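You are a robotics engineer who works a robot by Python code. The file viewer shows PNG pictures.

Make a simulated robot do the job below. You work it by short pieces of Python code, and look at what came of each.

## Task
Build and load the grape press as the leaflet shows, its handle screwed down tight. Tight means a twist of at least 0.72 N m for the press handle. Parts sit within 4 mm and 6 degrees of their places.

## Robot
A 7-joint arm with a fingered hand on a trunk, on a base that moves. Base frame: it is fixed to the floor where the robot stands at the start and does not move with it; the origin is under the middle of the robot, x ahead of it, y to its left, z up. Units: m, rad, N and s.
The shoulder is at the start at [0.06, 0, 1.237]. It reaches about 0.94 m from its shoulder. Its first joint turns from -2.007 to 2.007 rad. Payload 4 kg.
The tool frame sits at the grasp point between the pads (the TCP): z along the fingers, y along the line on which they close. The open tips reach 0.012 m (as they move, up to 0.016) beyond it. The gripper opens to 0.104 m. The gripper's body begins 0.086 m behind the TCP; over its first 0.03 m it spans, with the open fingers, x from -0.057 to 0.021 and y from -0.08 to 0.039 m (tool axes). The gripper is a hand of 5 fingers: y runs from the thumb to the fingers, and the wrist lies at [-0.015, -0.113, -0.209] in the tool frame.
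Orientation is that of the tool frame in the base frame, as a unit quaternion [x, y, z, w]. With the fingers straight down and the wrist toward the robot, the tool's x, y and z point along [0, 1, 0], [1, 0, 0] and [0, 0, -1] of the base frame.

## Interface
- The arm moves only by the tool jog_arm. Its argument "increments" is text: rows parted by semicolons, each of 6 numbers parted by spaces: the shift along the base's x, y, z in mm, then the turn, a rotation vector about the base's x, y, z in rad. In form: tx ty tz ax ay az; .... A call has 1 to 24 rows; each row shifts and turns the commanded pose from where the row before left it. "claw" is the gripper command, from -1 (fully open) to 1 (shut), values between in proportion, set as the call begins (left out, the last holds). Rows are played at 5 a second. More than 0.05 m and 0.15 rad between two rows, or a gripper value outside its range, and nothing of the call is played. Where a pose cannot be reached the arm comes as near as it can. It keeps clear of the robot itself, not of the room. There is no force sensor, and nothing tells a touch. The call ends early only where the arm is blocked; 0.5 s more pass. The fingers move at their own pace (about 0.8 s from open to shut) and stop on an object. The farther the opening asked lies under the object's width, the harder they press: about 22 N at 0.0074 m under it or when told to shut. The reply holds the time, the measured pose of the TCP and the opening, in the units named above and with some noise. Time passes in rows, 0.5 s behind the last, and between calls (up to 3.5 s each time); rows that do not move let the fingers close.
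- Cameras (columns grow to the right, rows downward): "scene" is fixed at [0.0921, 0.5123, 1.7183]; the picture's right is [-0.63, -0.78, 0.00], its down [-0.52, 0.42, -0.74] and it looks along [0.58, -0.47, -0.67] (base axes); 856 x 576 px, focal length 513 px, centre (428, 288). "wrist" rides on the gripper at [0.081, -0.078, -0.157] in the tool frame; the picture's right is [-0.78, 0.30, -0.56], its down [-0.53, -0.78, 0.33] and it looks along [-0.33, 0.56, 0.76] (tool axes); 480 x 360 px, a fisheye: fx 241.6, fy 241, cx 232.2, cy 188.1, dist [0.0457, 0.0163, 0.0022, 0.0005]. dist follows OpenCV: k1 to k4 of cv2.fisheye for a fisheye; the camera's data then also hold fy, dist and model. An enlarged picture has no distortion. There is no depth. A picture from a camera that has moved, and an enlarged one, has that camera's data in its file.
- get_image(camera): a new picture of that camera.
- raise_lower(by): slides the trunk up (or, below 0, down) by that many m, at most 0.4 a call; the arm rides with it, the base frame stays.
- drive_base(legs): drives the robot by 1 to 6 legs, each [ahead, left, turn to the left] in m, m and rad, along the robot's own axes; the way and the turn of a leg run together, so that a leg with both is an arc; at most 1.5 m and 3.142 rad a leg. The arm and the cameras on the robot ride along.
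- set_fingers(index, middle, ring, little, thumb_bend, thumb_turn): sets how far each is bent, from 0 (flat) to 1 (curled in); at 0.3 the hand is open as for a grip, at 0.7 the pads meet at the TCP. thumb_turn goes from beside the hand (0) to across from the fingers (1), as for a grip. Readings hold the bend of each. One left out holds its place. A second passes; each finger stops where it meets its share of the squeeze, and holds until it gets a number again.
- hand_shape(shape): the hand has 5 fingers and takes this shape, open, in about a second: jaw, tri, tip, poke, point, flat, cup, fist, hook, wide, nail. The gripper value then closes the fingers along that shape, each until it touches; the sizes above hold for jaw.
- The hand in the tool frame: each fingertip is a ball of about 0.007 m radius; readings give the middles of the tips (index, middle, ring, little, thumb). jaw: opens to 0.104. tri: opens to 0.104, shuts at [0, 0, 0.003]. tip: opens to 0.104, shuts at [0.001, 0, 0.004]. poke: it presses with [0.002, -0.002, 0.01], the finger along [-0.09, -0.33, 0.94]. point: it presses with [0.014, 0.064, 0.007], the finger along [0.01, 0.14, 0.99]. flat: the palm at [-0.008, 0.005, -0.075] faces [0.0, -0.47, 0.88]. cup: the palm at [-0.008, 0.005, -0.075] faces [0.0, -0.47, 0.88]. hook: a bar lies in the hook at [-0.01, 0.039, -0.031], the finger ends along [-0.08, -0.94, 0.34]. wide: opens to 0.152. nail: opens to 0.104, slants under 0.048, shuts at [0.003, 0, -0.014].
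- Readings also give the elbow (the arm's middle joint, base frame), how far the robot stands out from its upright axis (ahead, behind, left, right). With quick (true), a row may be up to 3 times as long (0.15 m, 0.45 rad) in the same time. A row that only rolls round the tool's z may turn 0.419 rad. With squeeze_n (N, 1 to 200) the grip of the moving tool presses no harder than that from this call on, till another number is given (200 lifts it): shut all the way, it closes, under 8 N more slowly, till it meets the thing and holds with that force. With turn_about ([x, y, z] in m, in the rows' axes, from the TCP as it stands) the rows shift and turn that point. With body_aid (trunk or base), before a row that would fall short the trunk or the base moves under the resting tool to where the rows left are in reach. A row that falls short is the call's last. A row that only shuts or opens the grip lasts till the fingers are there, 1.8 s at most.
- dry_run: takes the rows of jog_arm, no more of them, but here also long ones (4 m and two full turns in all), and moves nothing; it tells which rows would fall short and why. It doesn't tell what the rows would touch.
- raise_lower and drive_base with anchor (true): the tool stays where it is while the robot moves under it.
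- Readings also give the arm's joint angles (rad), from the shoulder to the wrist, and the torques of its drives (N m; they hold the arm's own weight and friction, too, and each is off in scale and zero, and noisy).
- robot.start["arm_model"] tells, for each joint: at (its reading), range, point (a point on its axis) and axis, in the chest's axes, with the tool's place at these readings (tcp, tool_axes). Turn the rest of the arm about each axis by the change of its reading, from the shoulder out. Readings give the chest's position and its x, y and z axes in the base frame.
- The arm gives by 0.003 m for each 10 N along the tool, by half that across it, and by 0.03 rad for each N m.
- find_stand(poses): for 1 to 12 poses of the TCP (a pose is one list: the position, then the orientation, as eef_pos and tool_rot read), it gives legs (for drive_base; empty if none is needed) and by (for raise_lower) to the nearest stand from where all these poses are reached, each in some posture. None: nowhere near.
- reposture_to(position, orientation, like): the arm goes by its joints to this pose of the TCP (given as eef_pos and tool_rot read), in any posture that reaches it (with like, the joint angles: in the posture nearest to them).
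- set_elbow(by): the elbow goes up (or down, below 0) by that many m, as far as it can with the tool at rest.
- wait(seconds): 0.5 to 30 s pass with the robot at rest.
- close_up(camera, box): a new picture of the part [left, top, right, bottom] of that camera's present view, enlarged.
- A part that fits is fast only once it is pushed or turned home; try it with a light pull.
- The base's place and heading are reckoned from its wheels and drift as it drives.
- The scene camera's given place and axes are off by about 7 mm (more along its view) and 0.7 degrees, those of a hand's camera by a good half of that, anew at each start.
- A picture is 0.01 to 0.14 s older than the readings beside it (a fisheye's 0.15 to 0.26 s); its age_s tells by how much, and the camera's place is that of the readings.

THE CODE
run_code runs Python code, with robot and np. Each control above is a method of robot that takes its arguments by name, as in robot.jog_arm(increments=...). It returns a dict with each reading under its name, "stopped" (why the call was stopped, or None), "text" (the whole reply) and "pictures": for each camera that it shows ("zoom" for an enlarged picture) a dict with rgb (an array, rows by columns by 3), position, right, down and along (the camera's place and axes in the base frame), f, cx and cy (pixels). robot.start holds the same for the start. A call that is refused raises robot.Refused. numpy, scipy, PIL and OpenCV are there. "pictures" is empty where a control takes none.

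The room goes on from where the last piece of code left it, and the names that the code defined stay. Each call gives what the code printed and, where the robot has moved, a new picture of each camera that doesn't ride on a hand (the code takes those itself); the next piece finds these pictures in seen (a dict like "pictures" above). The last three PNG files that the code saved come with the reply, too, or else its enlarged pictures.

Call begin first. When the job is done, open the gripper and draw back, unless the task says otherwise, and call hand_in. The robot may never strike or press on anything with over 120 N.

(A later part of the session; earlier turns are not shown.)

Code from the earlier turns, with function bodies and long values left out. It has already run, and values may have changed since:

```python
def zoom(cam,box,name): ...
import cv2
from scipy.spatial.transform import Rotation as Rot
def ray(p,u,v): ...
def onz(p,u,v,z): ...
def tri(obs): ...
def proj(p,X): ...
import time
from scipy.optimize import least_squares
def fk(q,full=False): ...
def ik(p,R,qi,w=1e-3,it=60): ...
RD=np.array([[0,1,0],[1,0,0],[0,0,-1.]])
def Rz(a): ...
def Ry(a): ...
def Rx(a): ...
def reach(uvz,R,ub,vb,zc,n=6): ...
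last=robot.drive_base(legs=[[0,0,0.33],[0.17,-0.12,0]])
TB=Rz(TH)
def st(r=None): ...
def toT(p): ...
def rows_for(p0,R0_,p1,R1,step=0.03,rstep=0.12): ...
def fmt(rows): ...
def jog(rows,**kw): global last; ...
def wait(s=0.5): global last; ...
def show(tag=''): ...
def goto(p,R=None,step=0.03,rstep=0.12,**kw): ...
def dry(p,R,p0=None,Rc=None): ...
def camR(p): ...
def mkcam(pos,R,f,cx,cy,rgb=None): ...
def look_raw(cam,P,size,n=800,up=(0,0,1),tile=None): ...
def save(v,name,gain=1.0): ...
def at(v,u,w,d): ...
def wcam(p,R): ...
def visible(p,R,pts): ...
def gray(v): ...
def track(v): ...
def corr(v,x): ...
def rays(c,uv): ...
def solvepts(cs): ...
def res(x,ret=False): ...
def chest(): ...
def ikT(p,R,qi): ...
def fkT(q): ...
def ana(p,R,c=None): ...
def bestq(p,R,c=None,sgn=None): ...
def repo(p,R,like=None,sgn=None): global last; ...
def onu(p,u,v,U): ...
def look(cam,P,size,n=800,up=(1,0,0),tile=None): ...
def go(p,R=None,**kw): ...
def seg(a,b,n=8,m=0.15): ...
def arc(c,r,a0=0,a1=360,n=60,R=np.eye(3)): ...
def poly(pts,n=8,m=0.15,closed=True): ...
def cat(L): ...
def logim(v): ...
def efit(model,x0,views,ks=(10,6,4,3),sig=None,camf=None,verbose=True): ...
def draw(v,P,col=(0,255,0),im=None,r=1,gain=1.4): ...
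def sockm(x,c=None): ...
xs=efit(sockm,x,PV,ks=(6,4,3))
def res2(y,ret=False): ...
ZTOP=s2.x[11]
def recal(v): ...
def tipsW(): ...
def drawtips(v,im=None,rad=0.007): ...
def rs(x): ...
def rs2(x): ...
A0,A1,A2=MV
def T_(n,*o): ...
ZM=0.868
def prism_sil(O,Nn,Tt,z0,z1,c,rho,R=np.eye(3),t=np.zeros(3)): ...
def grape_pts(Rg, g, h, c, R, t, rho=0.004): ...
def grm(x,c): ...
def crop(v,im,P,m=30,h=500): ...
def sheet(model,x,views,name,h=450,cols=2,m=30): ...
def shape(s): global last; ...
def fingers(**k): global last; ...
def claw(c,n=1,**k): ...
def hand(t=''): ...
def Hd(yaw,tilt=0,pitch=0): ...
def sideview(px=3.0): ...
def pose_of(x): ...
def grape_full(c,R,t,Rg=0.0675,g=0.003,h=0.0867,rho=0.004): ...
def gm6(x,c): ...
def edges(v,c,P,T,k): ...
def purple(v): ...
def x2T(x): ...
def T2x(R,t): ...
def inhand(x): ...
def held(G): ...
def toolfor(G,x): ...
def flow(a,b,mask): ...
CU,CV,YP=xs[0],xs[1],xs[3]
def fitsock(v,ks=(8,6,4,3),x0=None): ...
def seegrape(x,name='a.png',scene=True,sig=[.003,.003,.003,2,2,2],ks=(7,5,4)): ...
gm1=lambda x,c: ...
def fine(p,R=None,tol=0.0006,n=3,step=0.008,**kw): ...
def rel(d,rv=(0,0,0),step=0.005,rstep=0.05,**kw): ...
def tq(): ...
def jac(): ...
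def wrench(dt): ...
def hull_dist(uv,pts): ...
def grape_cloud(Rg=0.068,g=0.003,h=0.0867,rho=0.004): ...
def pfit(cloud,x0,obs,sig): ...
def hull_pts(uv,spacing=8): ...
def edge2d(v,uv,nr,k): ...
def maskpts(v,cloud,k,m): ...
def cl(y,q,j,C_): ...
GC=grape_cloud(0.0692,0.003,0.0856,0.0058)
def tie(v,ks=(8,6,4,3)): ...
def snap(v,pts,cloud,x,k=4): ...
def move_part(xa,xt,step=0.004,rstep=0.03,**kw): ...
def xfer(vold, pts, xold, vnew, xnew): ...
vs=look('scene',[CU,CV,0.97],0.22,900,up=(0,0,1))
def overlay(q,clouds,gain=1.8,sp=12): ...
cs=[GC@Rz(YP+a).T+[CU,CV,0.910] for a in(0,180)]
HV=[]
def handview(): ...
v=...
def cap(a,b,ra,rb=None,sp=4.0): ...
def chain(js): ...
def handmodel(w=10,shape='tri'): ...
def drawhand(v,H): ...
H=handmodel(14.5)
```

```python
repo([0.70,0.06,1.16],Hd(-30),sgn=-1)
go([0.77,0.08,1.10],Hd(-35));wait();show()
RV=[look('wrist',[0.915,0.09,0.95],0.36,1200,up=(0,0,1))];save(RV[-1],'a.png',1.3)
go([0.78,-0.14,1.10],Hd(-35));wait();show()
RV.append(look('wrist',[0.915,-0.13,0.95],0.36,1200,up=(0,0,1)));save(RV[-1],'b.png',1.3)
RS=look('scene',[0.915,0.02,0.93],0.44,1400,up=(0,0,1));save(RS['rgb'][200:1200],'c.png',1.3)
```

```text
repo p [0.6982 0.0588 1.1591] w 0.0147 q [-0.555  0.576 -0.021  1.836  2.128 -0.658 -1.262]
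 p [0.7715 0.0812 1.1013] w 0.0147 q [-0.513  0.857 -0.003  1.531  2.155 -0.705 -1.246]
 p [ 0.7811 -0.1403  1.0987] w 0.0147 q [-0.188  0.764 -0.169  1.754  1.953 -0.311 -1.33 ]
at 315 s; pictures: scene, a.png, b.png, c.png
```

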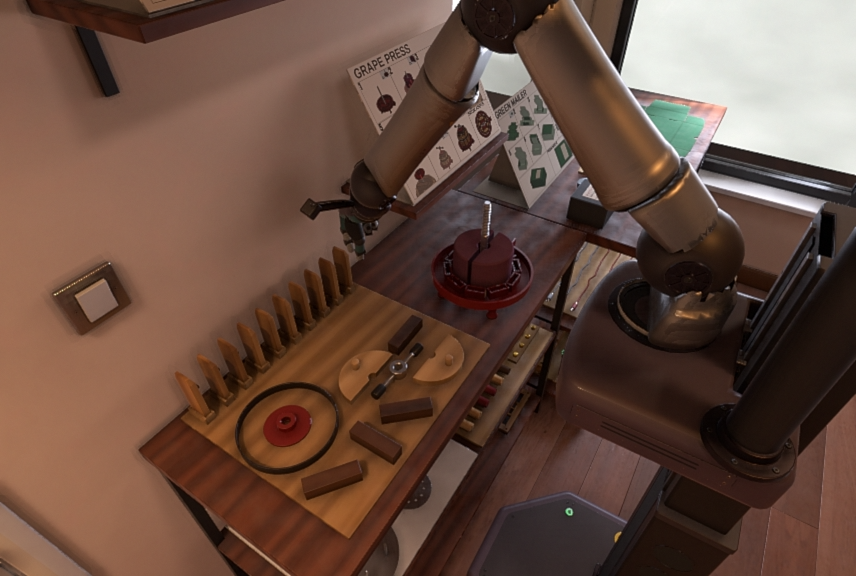

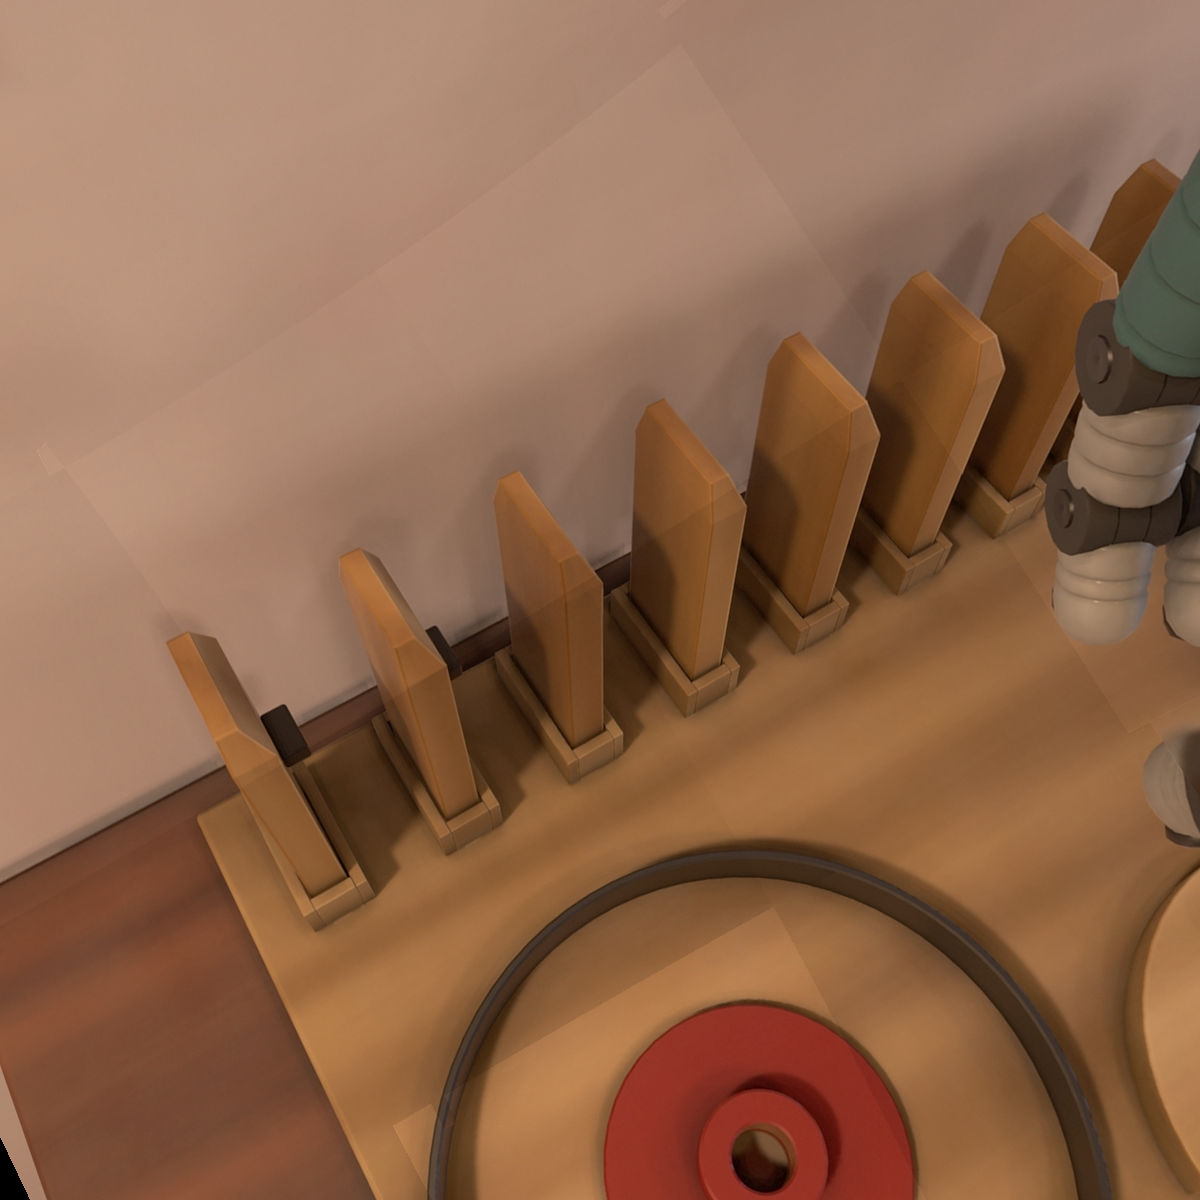

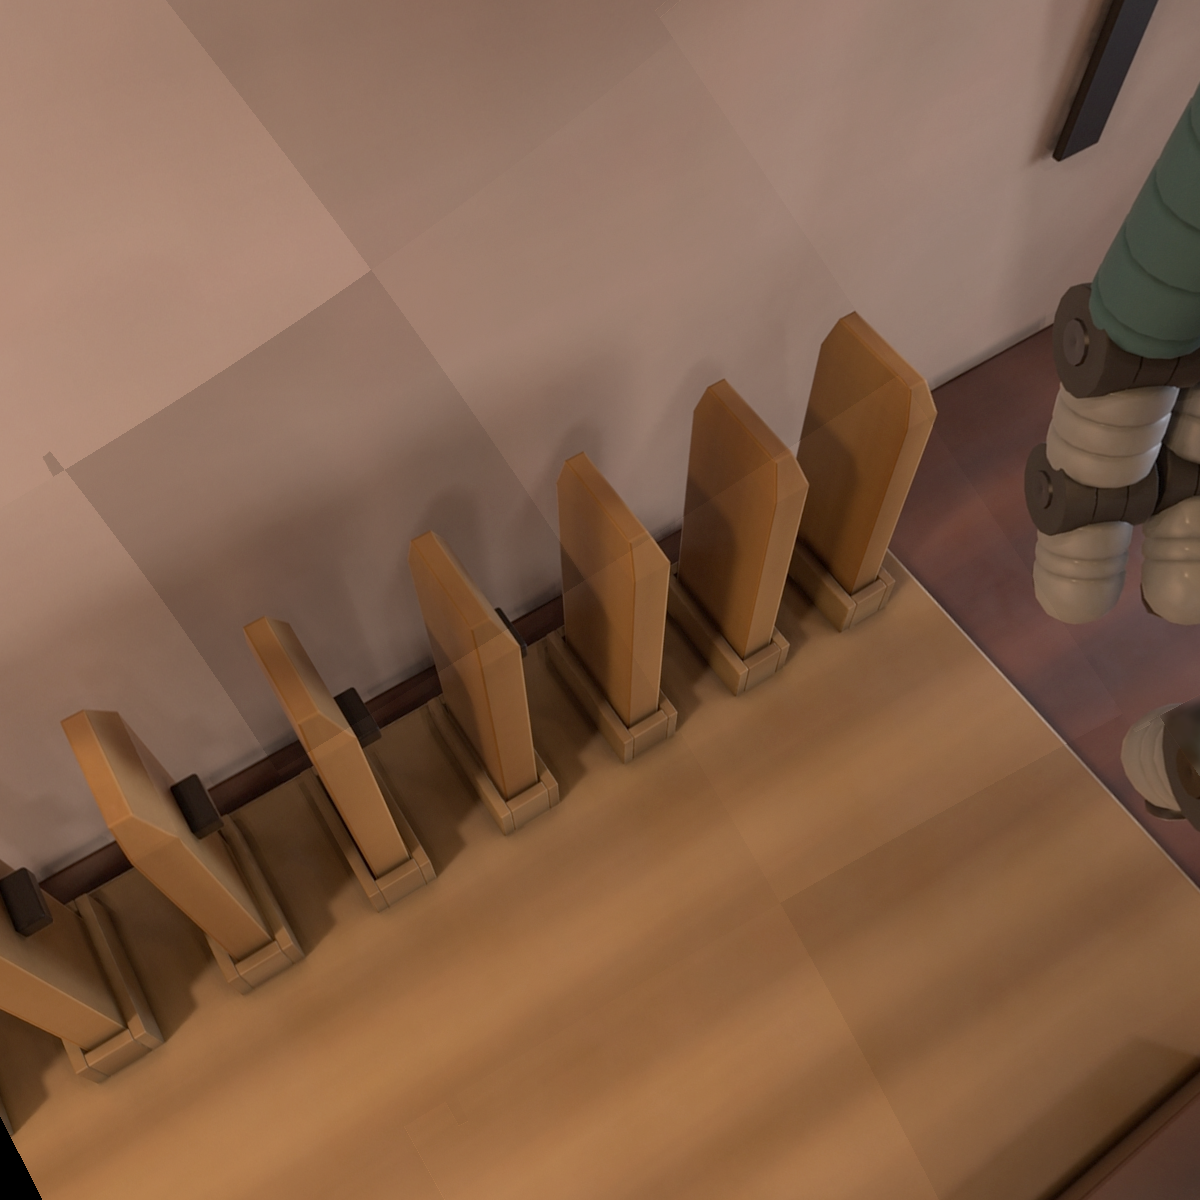

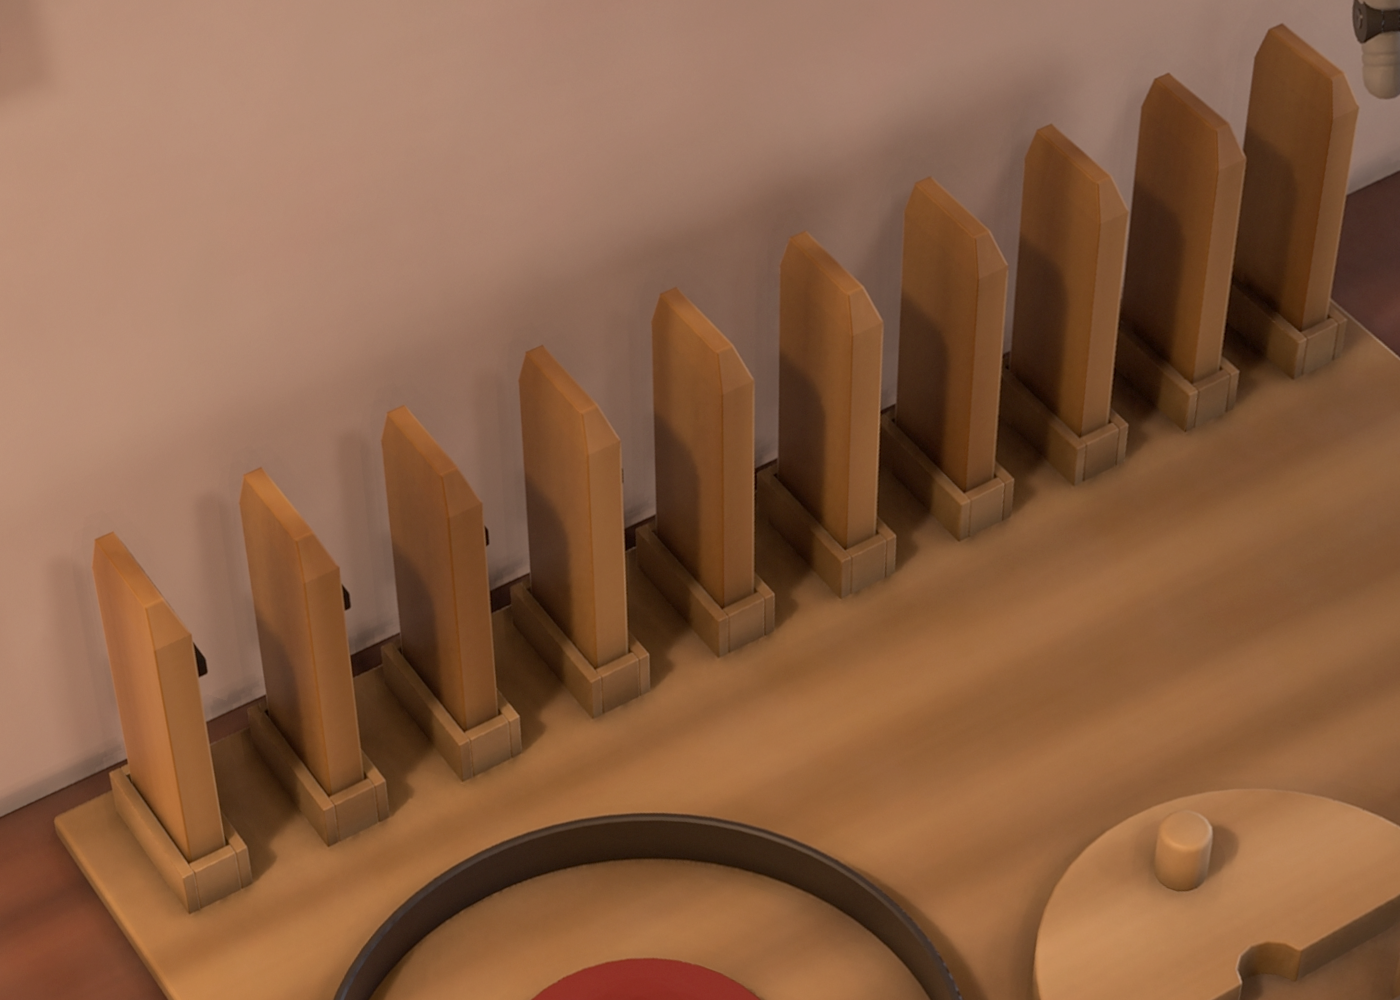

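```python
def efit(model,x0,views,ks=(10,6,4,3),sig=None,camf=None,verbose=True,extra=None):
    x=np.array(x0,float);x0=x.copy()
    camf=camf or (lambda x,i:views[i])
    for k in ks:
        E=[]
        for i,v in enumerate(views):
            c=camf(x,i);m=model(x,c);tg,nr,w=edges(v,c,m[0],m[1],k)
            if len(m)>2:w=w*m[2]
            E.append((tg,nr,w))
        def f(x):
            r=[]
            for i,(tg,nr,w) in enumerate(E):
                c=camf(x,i);r.append((((proj(c,model(x,c)[0])-tg)*nr).sum(1)*w)[w>0])
            if sig is not None:r.append((x-x0)/np.array(sig))
            return np.concatenate(r)
        s=least_squares(f,x,loss='cauchy',f_scale=max(1,k/4),x_scale='jac',max_nfev=30);x=s.x
    n=len(s.fun)-(len(x) if sig is not None else 0);global FITQ
    FITQ=(np.round(np.median(np.abs(s.fun[:n])),2),np.round(np.mean(np.abs(s.fun[:n])<1.5),2),n)
    if verbose:print('fit med px, inl, n',*FITQ)
    return x
def frustum_edges(rings,cp,ns,skip=(),m=0.12):
    """rings: list of (x0,x1,hw,z) rectangles stacked upward; cp camera in the part frame"""
    Vx=np.array([[[x0,-h,z],[x1,-h,z],[x1,h,z],[x0,h,z]] for x0,x1,h,z in rings]);n=len(rings)
    A=Vx[:-1];B=np.roll(Vx,-1,1)[:-1];Cc=Vx[1:]
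    N=np.cross(B-A,Cc-A);N/=np.linalg.norm(N,axis=2)[...,None];fr=((cp-A)*N).sum(2)>0
    top=cp[2]>rings[-1][3];bot=cp[2]<rings[0][3];L=[];vis=[]
    for i in range(n-1):
        for j in range(4):
            L.append(seg(Vx[i,j],Vx[i+1,j],ns[i],m));vis+=[fr[i,j]|fr[i,j-1]]*ns[i]
    for i in range(n):
        for j in range(4):
            k=6 if j%2 else 3
            lo=fr[i-1,j] if i else bot;hi=fr[i,j] if i<n-1 else top
            ok=(lo|hi)&(i not in skip)
            if 0<i<n-1 and lo and hi:ok=False
            L.append(seg(Vx[i,j],Vx[i,(j+1)%4],k,0.2));vis+=[ok]*k
    P,T=cat(L);return P,T,np.array(vis,float)
SP_=np.array([0.0105,0.038,0.127,0.016,0.030,0.006, 0.008,0.014,0.083,0.005])  # t,w,H,taper,wtop,ttop, lug out, lug w, lug top, lug h
def stave_pts(sp,c,R,t,z0=0.0,lug=True):
    th,w,Hh,tp,wt,tt,lo,lw,lz,lh=sp;cp=R.T@(c['position']-t)
    P,T,vis=frustum_edges([(-th/2,th/2,w/2,z0),(-th/2,th/2,w/2,Hh-tp),(-th/2,-th/2+tt,wt/2,Hh)],cp,[14,4],skip=(0,) if z0>0 else ())
    P2,T2,v2=frustum_edges([(th/2,th/2+lo,lw/2,lz-lh),(th/2,th/2+lo,lw/2,lz)],cp,[2])
    v2=v2*(cp[0]>th/2)*lug
    return np.vstack([P,P2])@R.T+t,np.vstack([T,T2])@R.T,np.r_[vis,v2]
def rackpose(y,i):return Rz(y[3]-90),np.array([y[0],y[1],ZM])+Rz(y[3])@[0,-y[2]*i,0]
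RVs=[A1,A2,RV[0],RV[1],RS];idx=[range(3,10),range(0,7),range(0,6),range(4,10),range(10)]
for q,ii in zip(RVs,idx):q['ids']=list(ii)
def rackm(y,c):
    o=[stave_pts(y[4:14],c,*rackpose(y,i),z0=0.02) for i in c['ids']]
    return tuple(np.concatenate([a[k] for a in o]) for k in range(3))
def rcam(y,i):
    c=dict(RVs[i]);c['position']=RVs[i]['position']+y[14+3*i:17+3*i];return c
y=np.r_[0.9165,0.2065,0.0479,-0.45,SP_,np.zeros(15)]
t=time.time();y=efit(rackm,y,RVs,ks=(10,6,4,3),camf=rcam,sig=[1,1,1,100]+[1]*10+[0.0005]*15);print(time.time()-t);print(y[:4],y[4:14]*1000,y[14:].reshape(5,3)*1000)
def drawm(v,m,**k):return draw(v,m[0][m[2]>0] if len(m)>2 else m[0],**k)
for i,n in((3,'a'),(0,'b'),(4,'c')):
    c=rcam(y,i);m=rackm(y,c);save(crop(c,drawm(c,m),m[0],20,700),n+'.png')
print('bracket',tri([(RV[1],1059,160),(HV[1],480,433)]),tri([(RV[1],1098,142),(HV[1],494,427)]),tri([(RV[1],1053,155),(HV[1],478,431)]))
```

```text
fit med px, inl, n 0.42 0.88 2905
54.6998975276947
[ 0.9152  0.2077  0.0481 -0.5212] [ 11.4859  40.4688 127.7111  14.1519  32.2396   6.0868   7.892   15.5628  86.993    5.383 ] [[ 1.3461 -0.1081  0.0772]
 [-0.0907  2.2267  0.2271]
 [-0.5446  1.5426 -0.6644]
 [ 1.8551  0.0728 -1.3364]
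 [ 0.0486 -0.3026  0.155 ]]
bracket (array([ 0.9529, -0.3439,  0.978 ]), array([0.0008, 0.0008])) (array([ 0.9534, -0.3643,  0.9763]), array([0.0006, 0.0006])) (array([ 0.9555, -0.3433,  0.9789]), array([0.0005, 0.0005]))
at 315 s; pictures: a.png, b.png, c.png
```

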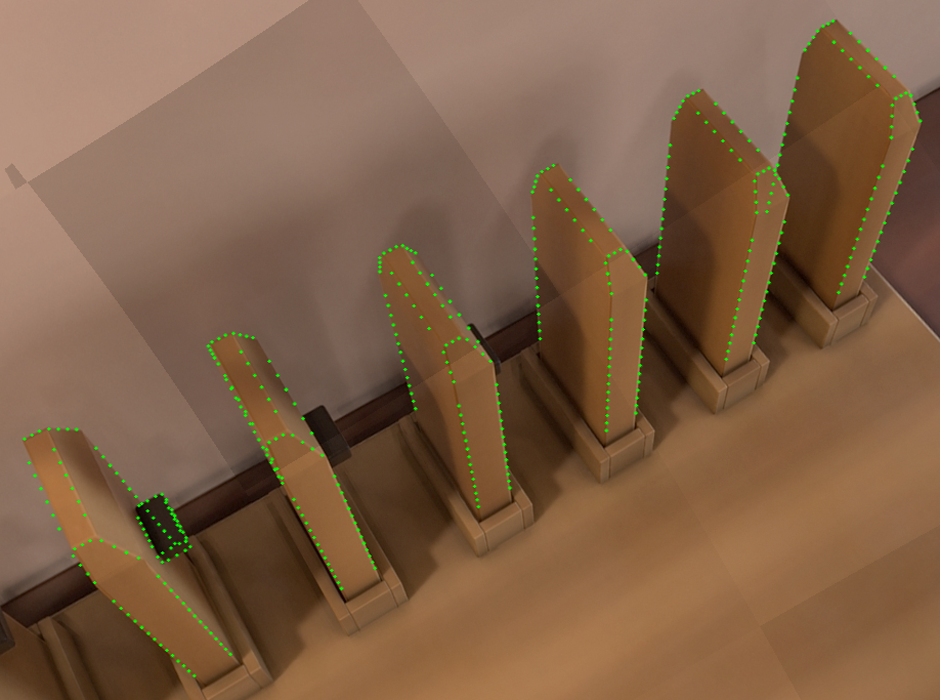

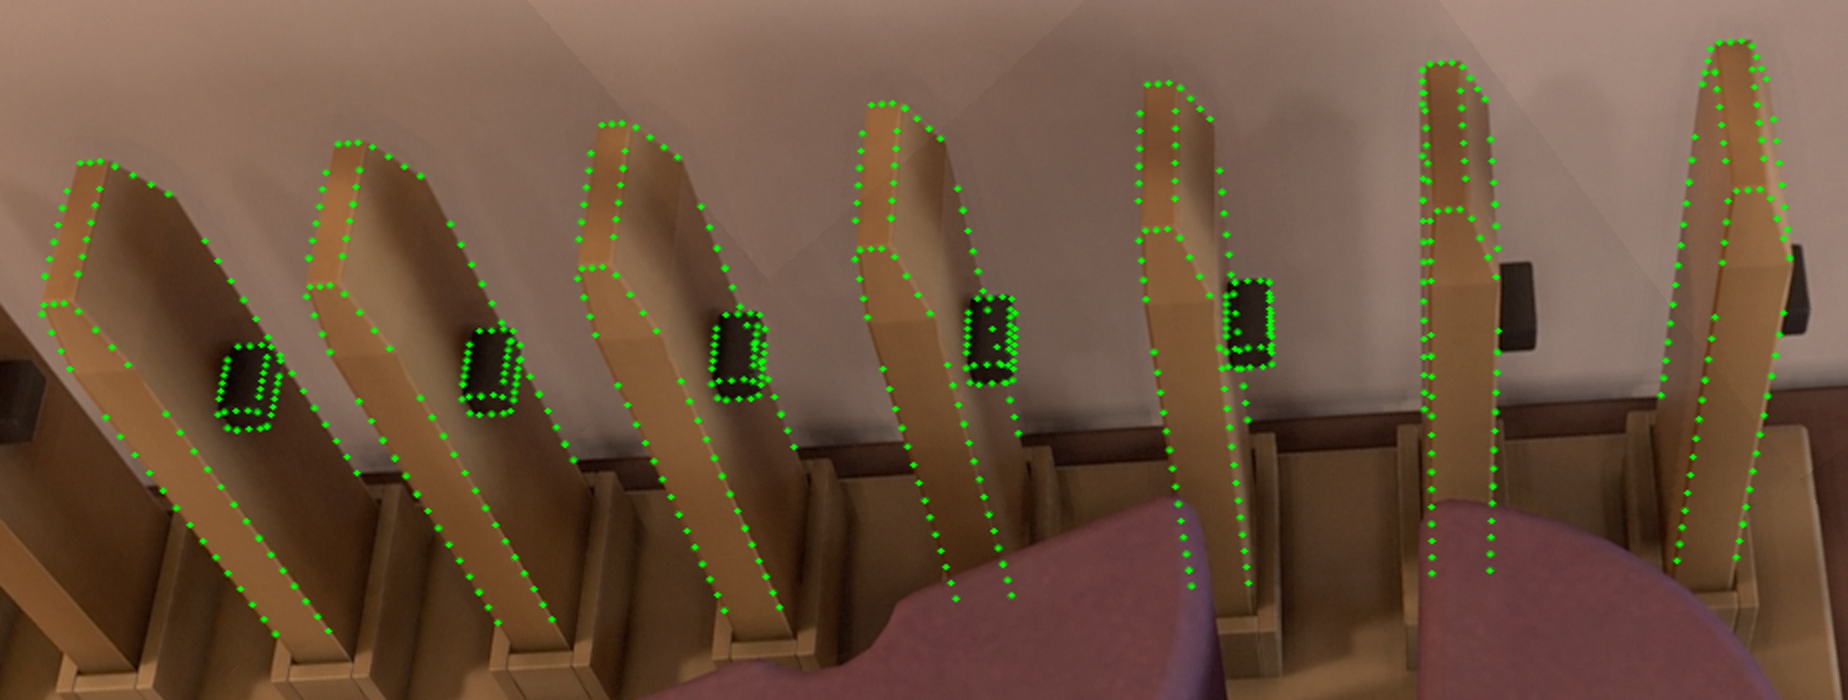

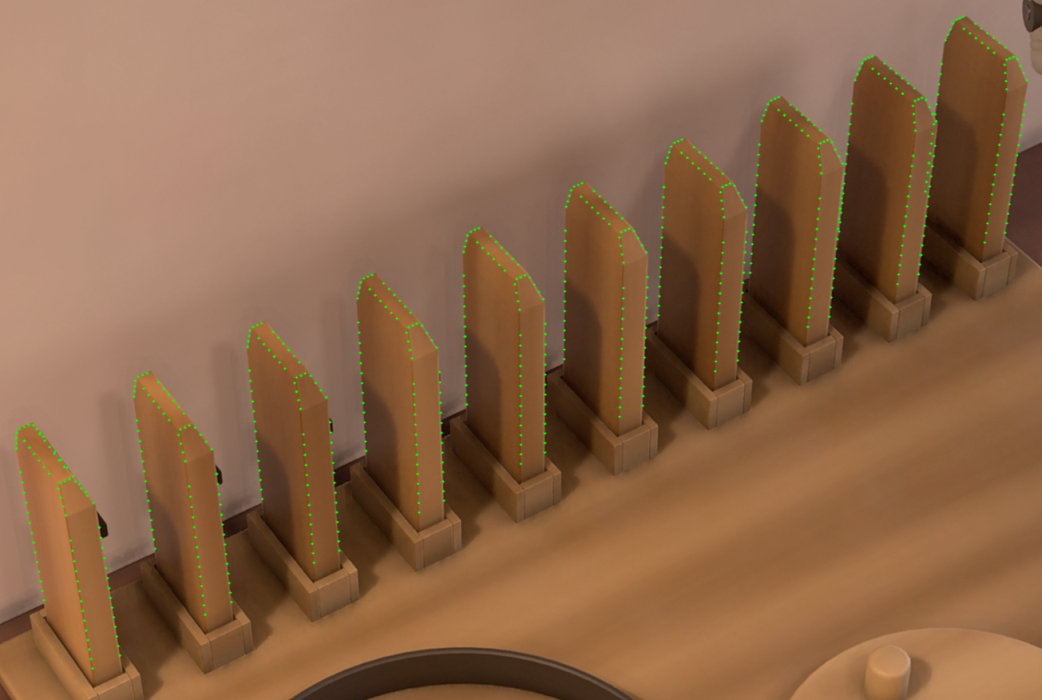

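```python
YR=y[:4].copy();SP_=y[4:14].copy()
print('shelf top/bottom',onu(HV[1],628,436,0.753),onu(HV[1],630,454,0.753),onu(HV[0],465,501,0.753),onu(HV[0],466,521,0.753))
_hm=handmodel
def handmodel(w=10,shape='tri'):
    H=_hm(w,shape)
    H['thumb']=np.vstack([H['thumb'],np.array([[5,-35-.2*(w-9),-50,11],[6,-33-.12*(w-9),-62,13]])/1000])
    if shape!='jaw':H['rest']=np.vstack([H['rest'],chain([(-49,20,-85,8.5),(-48,19,-43,8.5),(-41,0,-44,8)])/1000])
    return H
def sd_box(P,c,h,R=None):
    q=P-np.array(c);q=q if R is None else q@R;q=np.abs(q)-np.array(h)
    return np.linalg.norm(np.maximum(q,0),axis=1)+np.minimum(q.max(1),0)
def sd_cyl(P,c,r,z0,z1):
    a=np.hypot(P[:,0]-c[0],P[:,1]-c[1])-r;b=np.maximum(z0-P[:,2],P[:,2]-z1)
    return np.hypot(np.maximum(a,0),np.maximum(b,0))+np.minimum(np.maximum(a,b),0)
def sd_stave(P,R,t):
    Q=(P-t)@R
    return np.minimum(np.minimum(sd_box(Q,[0,0,0.057],[.0058,.0202,.057]),sd_box(Q,[-0.0018,0,0.12],[.004,.0175,.008])),sd_box(Q,[.0095,0,.0845],[.004,.008,.003]))
ZS=0.910
def sockpose(phi):return Rz(YP+phi),np.array([CU,CV,ZS])+Rz(YP+phi)@[xs[4],0,0]
def env(P,rack=(),placed=(),extra=None):
    D={'wall':0.9565+0.009*(P[:,1]+0.34)-P[:,0],
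     'shelf':sd_box(P,[0.8555,-0.535,1.089],[0.104,0.227,0.012]),
     'leaflet':np.maximum.reduce([(P-[0.8457,-0.5311,1.2394])@np.array([-0.8669,0.0076,0.4984]),P[:,1]+0.326,-0.75-P[:,1],1.09-P[:,2],P[:,2]-1.38]),
     'hishelf':sd_box(P,[0.86,-0.3,1.56],[0.11,0.47,0.03]),
     'bracket':sd_box(P,[0.955,-0.354,1.03],[0.004,0.012,0.055]),
     'switch':sd_box(P,[0.96,0.25,1.197],[0.015,0.05,0.05]),
     'spindle':sd_cyl(P,[CU,CV],0.008,0.9,ZTOP),'grape':sd_cyl(P,[CU,CV],0.071,0.9,0.997),'pan':sd_cyl(P,[CU,CV],0.118,0.86,0.932),'table':P[:,2]-ZM}
    for i in rack:D['rack%d'%i]=sd_stave(P,*rackpose(YR,i))
    for ph in placed:D['st%d'%ph]=sd_stave(P,*sockpose(ph))
    if extra:D.update(extra(P))
    return D
HMC={}
def hm(w,shape):
    if (w,shape) not in HMC:
        H=handmodel(w,shape);HMC[w,shape]=np.vstack(list(H.values())),np.concatenate([[k]*len(a) for k,a in H.items()])
    return HMC[w,shape]
def clear(p,R,w,shape='tri',skip=(),**kw):
    A,nm=hm(w,shape);D=env(np.array(p)+A[:,:3]@R.T,**kw);best=(1,'','')
    for k,d in D.items():
        if k in skip:continue
        d=d-A[:,3];i=d.argmin()
        if d[i]<best[0]:best=(round(float(d[i]),4),k,str(nm[i]))
    return best
def stave_grasp(Rs,ts,opt,tilt,pitch,depth=0.025,side=0):
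    R=Rs@Hd(0 if opt=='R' else 180,tilt,pitch)
    return ts+Rs@[0,side,SP_[2]-depth]-R@[0,0,0.003],R
def cl_pick(i,rack,opt,tilt,pitch,shape='tri',w=22,**k):
    p,R=stave_grasp(*rackpose(YR,i),opt,tilt,pitch,**k);rk=[j for j in rack if j!=i and abs(j-i)<4]
    return min(clear(p+[0,0,dz],R,w if dz<=0.04 else 11,shape,rack=rk) for dz in(0,0.02,0.04))
def cl_place(ph,placed,opt,tilt,pitch,shape='tri',w=20,**k):
    p,R=stave_grasp(*sockpose(ph),opt,tilt,pitch,**k)
    return min(clear(p+[0,0,dz],R,w,shape,placed=placed) for dz in(0,0.015,0.03))
for opt,i,rack in(('R',9,range(10)),('R',5,range(6)),('L',0,range(5)),('L',4,[4]),('L',9,range(10))):
    print('pick',opt,i,[(t,cl_pick(i,rack,opt,t,0)) for t in ((20,24,28,32) if opt=='R' else (-10,-15,-20,-25))])
for ph in(72,36,0,-36,-72):
    for pitch in(-10,0,10,20):
        print(ph,'R pitch',pitch,[(t,cl_place(ph,[],'R',t,pitch)) for t in(-20,0,24,30)])
```

```text
shelf top/bottom [ 0.753  -0.3047  1.1032] [ 0.753  -0.3126  1.0811] [ 0.753  -0.3083  1.0995] [ 0.753  -0.3116  1.0803]
pick R 9 [(20, (0.0038, 'wall', 'cam')), (24, (0.0057, 'rack8', 'thumb')), (28, (0.0055, 'rack8', 'thumb')), (32, (0.0053, 'rack8', 'thumb'))]
pick R 5 [(20, (0.0037, 'wall', 'cam')), (24, (0.0057, 'rack4', 'thumb')), (28, (0.0055, 'rack4', 'thumb')), (32, (0.0053, 'rack4', 'thumb'))]
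pick L 0 [(-10, (-0.0016, 'wall', 'rest')), (-15, (0.0025, 'rack1', 'thumb')), (-20, (0.0022, 'rack1', 'thumb')), (-25, (0.002, 'rack1', 'thumb'))]
pick L 4 [(-10, (-0.0016, 'wall', 'rest')), (-15, (0.0033, 'wall', 'rest')), (-20, (0.0084, 'wall', 'rest')), (-25, (0.0137, 'wall', 'rest'))]
pick L 9 [(-10, (-0.0526, 'leaflet', 'flange')), (-15, (-0.0524, 'leaflet', 'flange')), (-20, (-0.0523, 'leaflet', 'flange')), (-25, (-0.0521, 'leaflet', 'flange'))]
72 R pitch -10 [(-20, (-0.0002, 'spindle', 'palm')), (0, (-0.0048, 'spindle', 'palm')), (24, (0.0049, 'shelf', 'rest')), (30, (-0.0009, 'shelf', 'rest'))]
72 R pitch 0 [(-20, (0.0082, 'grape', 'thumb')), (0, (0.0082, 'grape', 'thumb')), (24, (0.0009, 'shelf', 'rest')), (30, (-0.0047, 'shelf', 'rest'))]
72 R pitch 10 [(-20, (0.0112, 'grape', 'thumb')), (0, (0.0114, 'grape', 'thumb')), (24, (-0.0019, 'shelf', 'rest')), (30, (-0.0071, 'shelf', 'rest'))]
72 R pitch 20 [(-20, (0.014, 'grape', 'thumb')), (0, (0.0145, 'grape', 'thumb')), (24, (-0.0031, 'shelf', 'rest')), (30, (-0.0081, 'shelf', 'palm'))]
36 R pitch -10 [(-20, (-0.0002, 'spindle', 'palm')), (0, (-0.0048, 'spindle', 'palm')), (24, (-0.0089, 'shelf', 'rest')), (30, (-0.0124, 'shelf', 'rest'))]
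36 R pitch 0 [(-20, (0.008, 'leaflet', 'middle')), (0, (-0.0027, 'shelf', 'rest')), (24, (-0.0197, 'shelf', 'rest')), (30, (-0.0194, 'shelf', 'palm'))]
36 R pitch 10 [(-20, (0.0025, 'shelf', 'middle')), (0, (-0.0138, 'shelf', 'rest')), (24, (-0.0218, 'shelf', 'palm')), (30, (-0.023, 'shelf', 'palm'))]
36 R pitch 20 [(-20, (-0.0091, 'shelf', 'rest')), (0, (-0.021, 'shelf', 'palm')), (24, (-0.0235, 'shelf', 'palm')), (30, (-0.0234, 'shelf', 'palm'))]
0 R pitch -10 [(-20, (-0.0106, 'shelf', 'middle')), (0, (-0.0104, 'shelf', 'middle')), (24, (-0.0103, 'shelf', 'middle')), (30, (-0.0083, 'shelf', 'middle'))]
0 R pitch 0 [(-20, (-0.0163, 'shelf', 'middle')), (0, (-0.0153, 'shelf', 'middle')), (24, (-0.0134, 'shelf', 'middle')), (30, (-0.012, 'shelf', 'middle'))]
0 R pitch 10 [(-20, (-0.0206, 'shelf', 'middle')), (0, (-0.0198, 'shelf', 'middle')), (24, (-0.0193, 'shelf', 'middle')), (30, (-0.0187, 'shelf', 'middle'))]
0 R pitch 20 [(-20, (-0.0221, 'shelf', 'palm')), (0, (-0.0225, 'shelf', 'palm')), (24, (-0.0225, 'shelf', 'palm')), (30, (-0.0227, 'shelf', 'palm'))]
-36 R pitch -10 [(-20, (-0.0002, 'spindle', 'palm')), (0, (-0.0048, 'spindle', 'palm')), (24, (0.0052, 'grape', 'thumb')), (30, (0.0053, 'grape', 'thumb'))]
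-36 R pitch 0 [(-20, (-0.0021, 'shelf', 'palm')), (0, (0.0082, 'grape', 'thumb')), (24, (0.0081, 'grape', 'thumb')), (30, (0.0081, 'grape', 'thumb'))]
-36 R pitch 10 [(-20, (-0.0124, 'shelf', 'palm')), (0, (0.0033, 'shelf', 'index')), (24, (0.0109, 'leaflet', 'index')), (30, (0.0108, 'grape', 'thumb'))]
-36 R pitch 20 [(-20, (-0.0207, 'shelf', 'palm')), (0, (-0.0072, 'shelf', 'palm')), (24, (0.0072, 'leaflet', 'index')), (30, (0.0085, 'leaflet', 'index'))]
-72 R pitch -10 [(-20, (-0.0002, 'spindle', 'palm')), (0, (-0.0048, 'spindle', 'palm')), (24, (0.0052, 'grape', 'thumb')), (30, (0.0053, 'grape', 'thumb'))]
-72 R pitch 0 [(-20, (0.0035, 'leaflet', 'cam')), (0, (0.0082, 'grape', 'thumb')), (24, (0.0081, 'grape', 'thumb')), (30, (0.0081, 'grape', 'thumb'))]
-72 R pitch 10 [(-20, (-0.0025, 'leaflet', 'cam')), (0, (0.0114, 'grape', 'thumb')), (24, (0.011, 'grape', 'thumb')), (30, (0.0108, 'grape', 'thumb'))]
-72 R pitch 20 [(-20, (-0.0099, 'leaflet', 'cam')), (0, (0.0145, 'grape', 'thumb')), (24, (0.0138, 'grape', 'thumb')), (30, (0.0135, 'grape', 'thumb'))]
at 315 s; pictures: none, as the robot has not moved
```

```python
def cl_place(ph,placed,opt,tilt,pitch,shape='tri',w=18,skip=('grape',),**k):
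    p,R=stave_grasp(*sockpose(ph),opt,tilt,pitch,**k)
    return min([clear(p+[0,0,dz],R,11,shape,placed=placed,skip=skip) for dz in(0.012,0.025)]+[clear(p+[0,0,dz],R,w,shape,placed=placed,skip=skip) for dz in(0,0.008)])
for ph,placed in((72,[]),(36,[72]),(0,[72,36]),(-36,[72,36,0]),(-72,[72,36,0,-36])):
    for shp in('tri','tip'):
        o=sorted([(cl_place(ph,placed,'R',t,pt,shp),t,pt) for t in range(-40,50,8) for pt in(-12,-6,0,6)],reverse=True)
        print(ph,shp,'best',o[:3],'\n      direct',[a for a in o if a[1]>=24][:2],'\n      pitch0',[a for a in o if a[2]==0][:2])
pl=[72,36,0,-36,-72]
for ph in(108,144,180,-144,-108):
    print(ph,[(t,cl_place(ph,pl,'L',t,0)) for t in(-16,-20,-25)]);pl.append(ph)
```

```text
72 tri best [((0.0424, 'spindle', 'thumb'), -40, 6), ((0.0407, 'spindle', 'flange'), -32, 6), ((0.0398, 'spindle', 'thumb'), -40, 0)] 
      direct [((0.0059, 'shelf', 'rest'), 24, -12), ((0.0032, 'shelf', 'rest'), 24, -6)] 
      pitch0 [((0.0398, 'spindle', 'thumb'), -40, 0), ((0.0298, 'spindle', 'palm'), -32, 0)]
72 tip best [((0.0424, 'spindle', 'thumb'), -40, 6), ((0.0407, 'spindle', 'flange'), -32, 6), ((0.0398, 'spindle', 'thumb'), -40, 0)] 
      direct [((0.0059, 'shelf', 'rest'), 24, -12), ((0.0032, 'shelf', 'rest'), 24, -6)] 
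      pitch0 [((0.0398, 'spindle', 'thumb'), -40, 0), ((0.0298, 'spindle', 'palm'), -32, 0)]
36 tri best [((0.0141, 'leaflet', 'middle'), -32, -6), ((0.0134, 'st72', 'thumb'), -40, -12), ((0.0111, 'st72', 'thumb'), -32, 0)] 
      direct [((-0.0063, 'shelf', 'rest'), 24, -12), ((-0.011, 'shelf', 'rest'), 32, -12)] 
      pitch0 [((0.0111, 'st72', 'thumb'), -32, 0), ((0.0097, 'leaflet', 'middle'), -24, 0)]
36 tip best [((0.0145, 'st72', 'middle'), -32, -6), ((0.0111, 'st72', 'thumb'), -32, 0), ((0.0106, 'leaflet', 'rest'), -24, 0)] 
      direct [((-0.0063, 'shelf', 'rest'), 24, -12), ((-0.011, 'shelf', 'rest'), 32, -12)] 
      pitch0 [((0.0111, 'st72', 'thumb'), -32, 0), ((0.0106, 'leaflet', 'rest'), -24, 0)]
0 tri best [((0.0041, 'shelf', 'middle'), 48, -12), ((0.0004, 'shelf', 'middle'), 40, -12), ((-0.0002, 'shelf', 'middle'), 48, -6)] 
      direct [((0.0041, 'shelf', 'middle'), 48, -12), ((0.0004, 'shelf', 'middle'), 40, -12)] 
      pitch0 [((-0.0055, 'shelf', 'middle'), 48, 0), ((-0.0079, 'shelf', 'middle'), 40, 0)]
0 tip best [((0.0064, 'leaflet', 'index'), 48, -12), ((0.0059, 'spindle', 'palm'), 16, -12), ((0.0059, 'shelf', 'middle'), -32, -12)] 
      direct [((0.0064, 'leaflet', 'index'), 48, -12), ((0.0058, 'leaflet', 'index'), 32, -12)] 
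      pitch0 [((-0.003, 'shelf', 'middle'), 48, 0), ((-0.0031, 'shelf', 'index'), 40, 0)]
-36 tri best [((0.0204, 'st0', 'thumb'), 48, -6), ((0.0201, 'leaflet', 'index'), 40, -6), ((0.0197, 'st0', 'thumb'), 32, -12)] 
      direct [((0.0204, 'st0', 'thumb'), 48, -6), ((0.0201, 'leaflet', 'index'), 40, -6)] 
      pitch0 [((0.0194, 'leaflet', 'index'), 48, 0), ((0.0185, 'leaflet', 'index'), 40, 0)]
-36 tip best [((0.0213, 'leaflet', 'index'), 48, 0), ((0.0205, 'st0', 'thumb'), 40, -6), ((0.0204, 'st0', 'thumb'), 48, -6)] 
      direct [((0.0213, 'leaflet', 'index'), 48, 0), ((0.0205, 'st0', 'thumb'), 40, -6)] 
      pitch0 [((0.0213, 'leaflet', 'index'), 48, 0), ((0.0202, 'leaflet', 'index'), 40, 0)]
-72 tri best [((0.0226, 'st-36', 'thumb'), 48, 6), ((0.0221, 'st-36', 'index'), 40, 6), ((0.0216, 'st-36', 'index'), 32, 6)] 
      direct [((0.0226, 'st-36', 'thumb'), 48, 6), ((0.0221, 'st-36', 'index'), 40, 6)] 
      pitch0 [((0.0215, 'st-36', 'thumb'), 48, 0), ((0.0214, 'st-36', 'thumb'), 40, 0)]
-72 tip best [((0.0226, 'st-36', 'thumb'), 48, 6), ((0.0224, 'st-36', 'thumb'), 40, 6), ((0.0221, 'st-36', 'thumb'), 32, 6)] 
      direct [((0.0226, 'st-36', 'thumb'), 48, 6), ((0.0224, 'st-36', 'thumb'), 40, 6)] 
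      pitch0 [((0.0215, 'st-36', 'thumb'), 48, 0), ((0.0214, 'st-36', 'thumb'), 40, 0)]
108 [(-16, (0.0134, 'st72', 'index')), (-20, (0.0132, 'st72', 'index')), (-25, (0.0122, 'st72', 'index'))]
144 [(-16, (0.0134, 'st108', 'index')), (-20, (0.0132, 'st108', 'index')), (-25, (0.0122, 'st108', 'index'))]
180 [(-16, (0.0134, 'st144', 'index')), (-20, (0.0132, 'st144', 'index')), (-25, (0.0122, 'st144', 'index'))]
-144 [(-16, (0.0134, 'st180', 'index')), (-20, (0.0132, 'st180', 'index')), (-25, (0.0122, 'st180', 'index'))]
-108 [(-16, (0.0132, 'st-72', 'middle')), (-20, (0.0132, 'st-144', 'index')), (-25, (0.0122, 'st-144', 'index'))]
at 315 s; pictures: none, as the robot has not moved
```

```python
CMD=[None,None];ERR=[]
def jog(rows,**kw):
    global last
    for i in range(0,len(rows),24):
        last=robot.jog_arm(increments=fmt(rows[i:i+24]),**kw)
        if last['stopped']:
            print('STOPPED',last['stopped']);CMD[:]=st();raise Exception('stopped')
        for r in rows[i:i+24]:
            CMD[0]=CMD[0]+TB.T@np.array(r[:3])/1000;CMD[1]=Rot.from_rotvec(TB.T@np.array(r[3:])).as_matrix()@CMD[1]
    ERR.append(perr());return last
def perr():
    p,R=st();return np.r_[(p-CMD[0])*1000,np.degrees(Rot.from_matrix(R@CMD[1].T).as_rotvec())].round(2)
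_repo=repo
def repo(p,R,like=None,sgn=None):
    _repo(p,R,like,sgn);CMD[:]=[np.array(p,float),R.copy()]
def mv(p,R=None,step=0.03,rstep=0.12,chk=False,**kw):
    R=CMD[1] if R is None else R
    if chk:
        d=robot.dry_run(increments=fmt(rows_for(CMD[0],CMD[1],p,R,0.15,0.4)))['text']
        if not d.startswith('every'):raise Exception(d)
    jog(rows_for(CMD[0],CMD[1],p,R,step,rstep),**kw)
    e=perr()
    if np.linalg.norm(e[:3])>3.5 or np.linalg.norm(e[3:])>1.2:print('mv err',e)
def cw(w):return 1-2*w/0.104
Rs,ts=rackpose(YR,9);pg,Rh=stave_grasp(Rs,ts,'R',26,0)
print(pg,bestq(pg,Rh,sgn=1),bestq(pg,Rh,sgn=-1),cl_pick(9,range(10),'R',26,0,w=21))
repo([0.74,-0.15,1.15],Rh,sgn=-1);claw(cw(0.021),3);hand();print(perr())
mv(pg+[-0.05,0.01,0.08],Rh,chk=True);print(perr())
mv(pg+[0,0,0.05],Rh,step=0.015,chk=True);wait();print(perr());show()
def stm(x,c,z0=0.0):return stave_pts(SP_,c,*x2T(x),z0=z0)
def stm_r(x,c):return stm(x,c,0.02)
v=look('wrist',ts+[0,0,0.09],0.18,800,up=(1,0,0));vs=look('scene',ts+[0,0,0.12],0.26,800,up=(0,0,1))
x0=T2x(Rs,ts);xa=efit(stm_r,x0,[v],ks=(12,8,4,3),sig=[.003,.003,1e-5,1,1e-3,1e-3]);print(x0,xa)
save(drawtips(v,drawm(v,stm_r(xa,v))),'a.png');save(drawhand(vs,handmodel(21)),'b.png')
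```

```text
[ 0.91   -0.2248  0.9734] [-0.2639  1.4065 -0.5043  1.0749 -0.5122  0.5015  2.4114] [-0.0014  1.3398  0.      1.0749  1.9246 -0.7058 -0.426 ] (0.006, 'rack8', 'thumb')
repo p [ 0.7396 -0.1499  1.1502] w 0.0147 q [-0.19   0.637 -0.002  1.885  1.923 -0.775 -0.225]
 w 0.0189 bend [0.61, 0.62, 0.95, 0.96, 0.63, 1.0] tips [[9, 19, 4], [-9, 18, 4], [-25, -7, -56], [-37, -7, -62], [0, -18, 4]]
[-0.51  0.61 -0.1  -0.38  0.08  0.18]
[-0.21  0.2  -1.11 -0.38  0.08  0.18]
[-0.45  0.56  0.49 -0.38  0.08  0.18]
 p [ 0.9095 -0.2242  1.0239] w 0.0189 q [ 0.014  1.218  0.03   1.155  1.932 -0.738 -0.473]
fit med px, inl, n 0.52 0.84 62
[  0.9113  -0.2248   0.868  -90.5212   0.       0.    ] [  0.9099  -0.2262   0.868  -89.6508  -0.       0.    ]
at 322 s; pictures: scene, a.png, b.png
```

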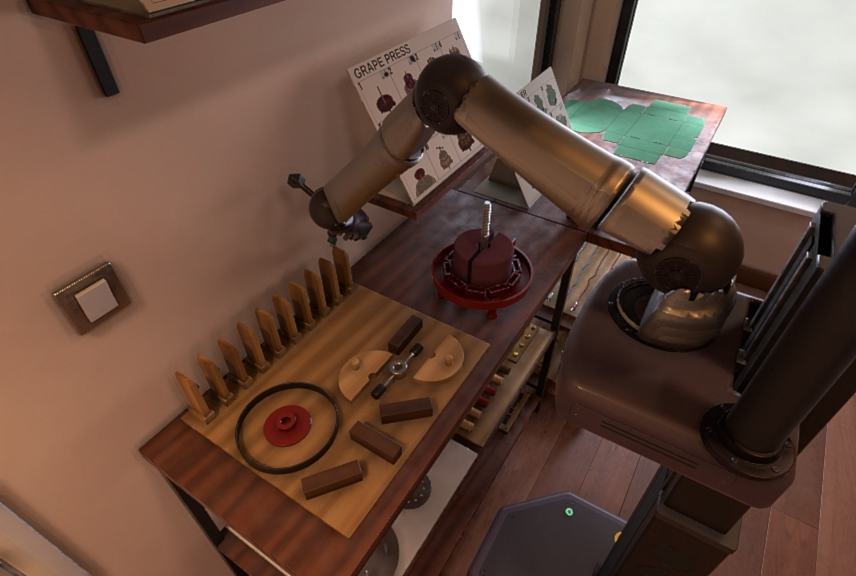

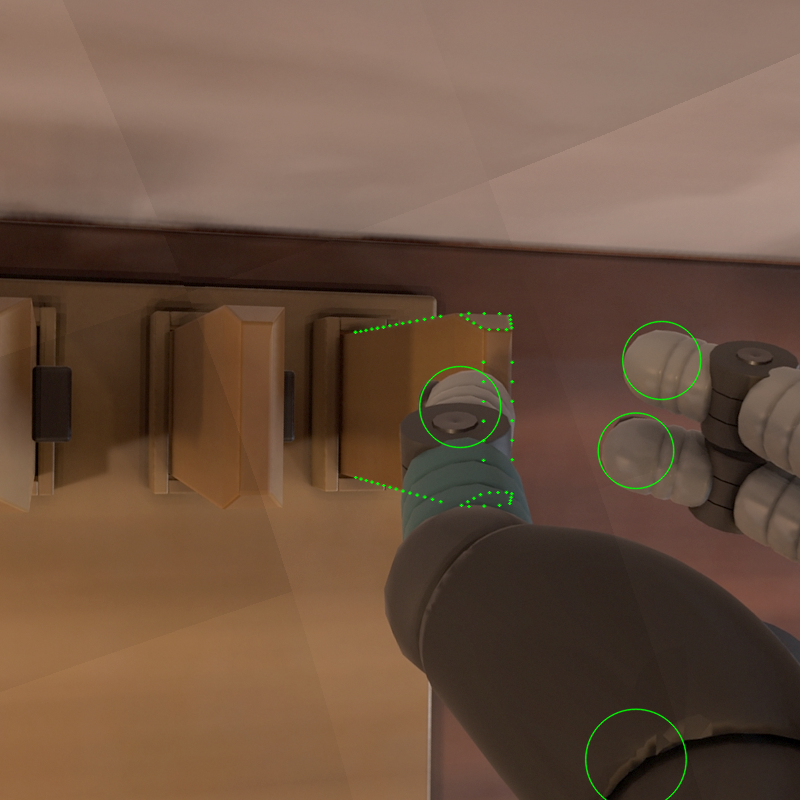

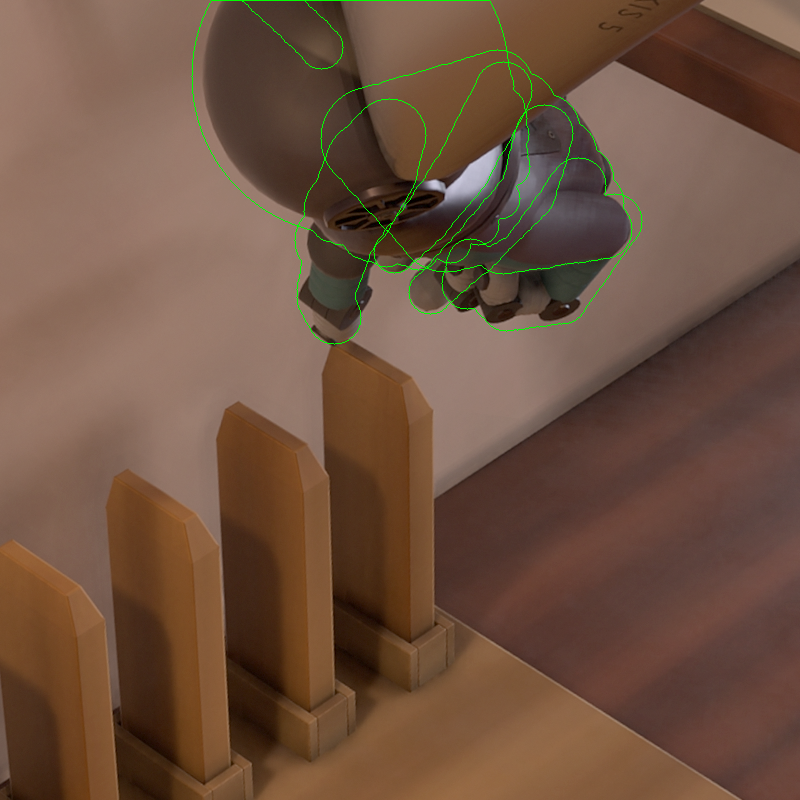

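```python
def repose(v,p,R):
    """the same picture, with the tool taken to be at p,R"""
    p0,R0_=v['tool'];dR=R@R0_.T;c=dict(v)
    c['position']=p+dR@(v['position']-p0)
    for k in('right','down','along'):c[k]=dR@v[k]
    c['tool']=(np.array(p),R);return c
def fkpose():
    p,R,_=fkT(np.array(last['joint angles']));return p,R
for nm,(p,R) in dict(cmd=CMD,fk=fkpose()).items():
    print(nm,efit(stm_r,x0,[repose(v,p,R)],ks=(12,8,4,3),sig=[.003,.003,1e-5,1,1e-3,1e-3],verbose=False)-x0)
mv(pg+[-0.0007,-0.0005,0],Rh,step=0.008);print(perr(),tq());t0=tq()
claw(1,3);hand();print(perr(),tq()-t0)
mv(CMD[0]+[0,0,0.006],step=0.002);print(perr(),tq()-t0)
mv(CMD[0]+[0,0,0.026],step=0.005);print(perr(),tq()-t0);hand();wait()
xg_=x0+[0,0,0.032,0,0,0]
v=look('wrist',xg_[:3]+[0,0,0.06],0.14,800,up=(1,0,0));vs=look('scene',xg_[:3]+[0,0,0.05],0.18,900,up=(0,0,1))
save(v,'a.png',1.4);save(vs,'b.png',1.4)
```

```text
cmd [-0.0009 -0.0015 -0.      0.4316 -0.     -0.    ]
fk [-0.0003 -0.002  -0.      0.3082 -0.     -0.    ]
[-0.34 -0.96  0.19 -0.38  0.08  0.18] [ -0.82 -24.46  -0.87  -6.1   -0.66  -0.61  -0.18]
 w 0.0049 bend [0.67, 0.68, 0.99, 1.0, 0.68, 1.0] tips [[11, 8, 5], [-10, 12, 3], [-25, -7, -62], [-36, -8, -67], [0, -11, 2]]
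[-0.88 -0.99 -0.31 -0.38  0.08  0.18] [ 0.78 -1.57  0.09 -0.07  0.06 -0.09 -0.11]
[ 0.52 -0.3  -0.01 -0.36  0.07  0.07] [-0.23 -1.55  0.71  0.19 -0.04 -0.04 -0.01]
[-0.24 -0.05  1.19 -0.38  0.08  0.18] [ 0.84 -1.08  0.72 -0.18  0.08 -0.03 -0.16]
 w 0.0049 bend [0.67, 0.67, 1.0, 1.0, 0.68, 1.0] tips [[10, 10, 4], [-8, 11, 4], [-25, -4, -66], [-37, -5, -70], [0, -11, 3]]
at 329 s; pictures: scene, a.png, b.png
```

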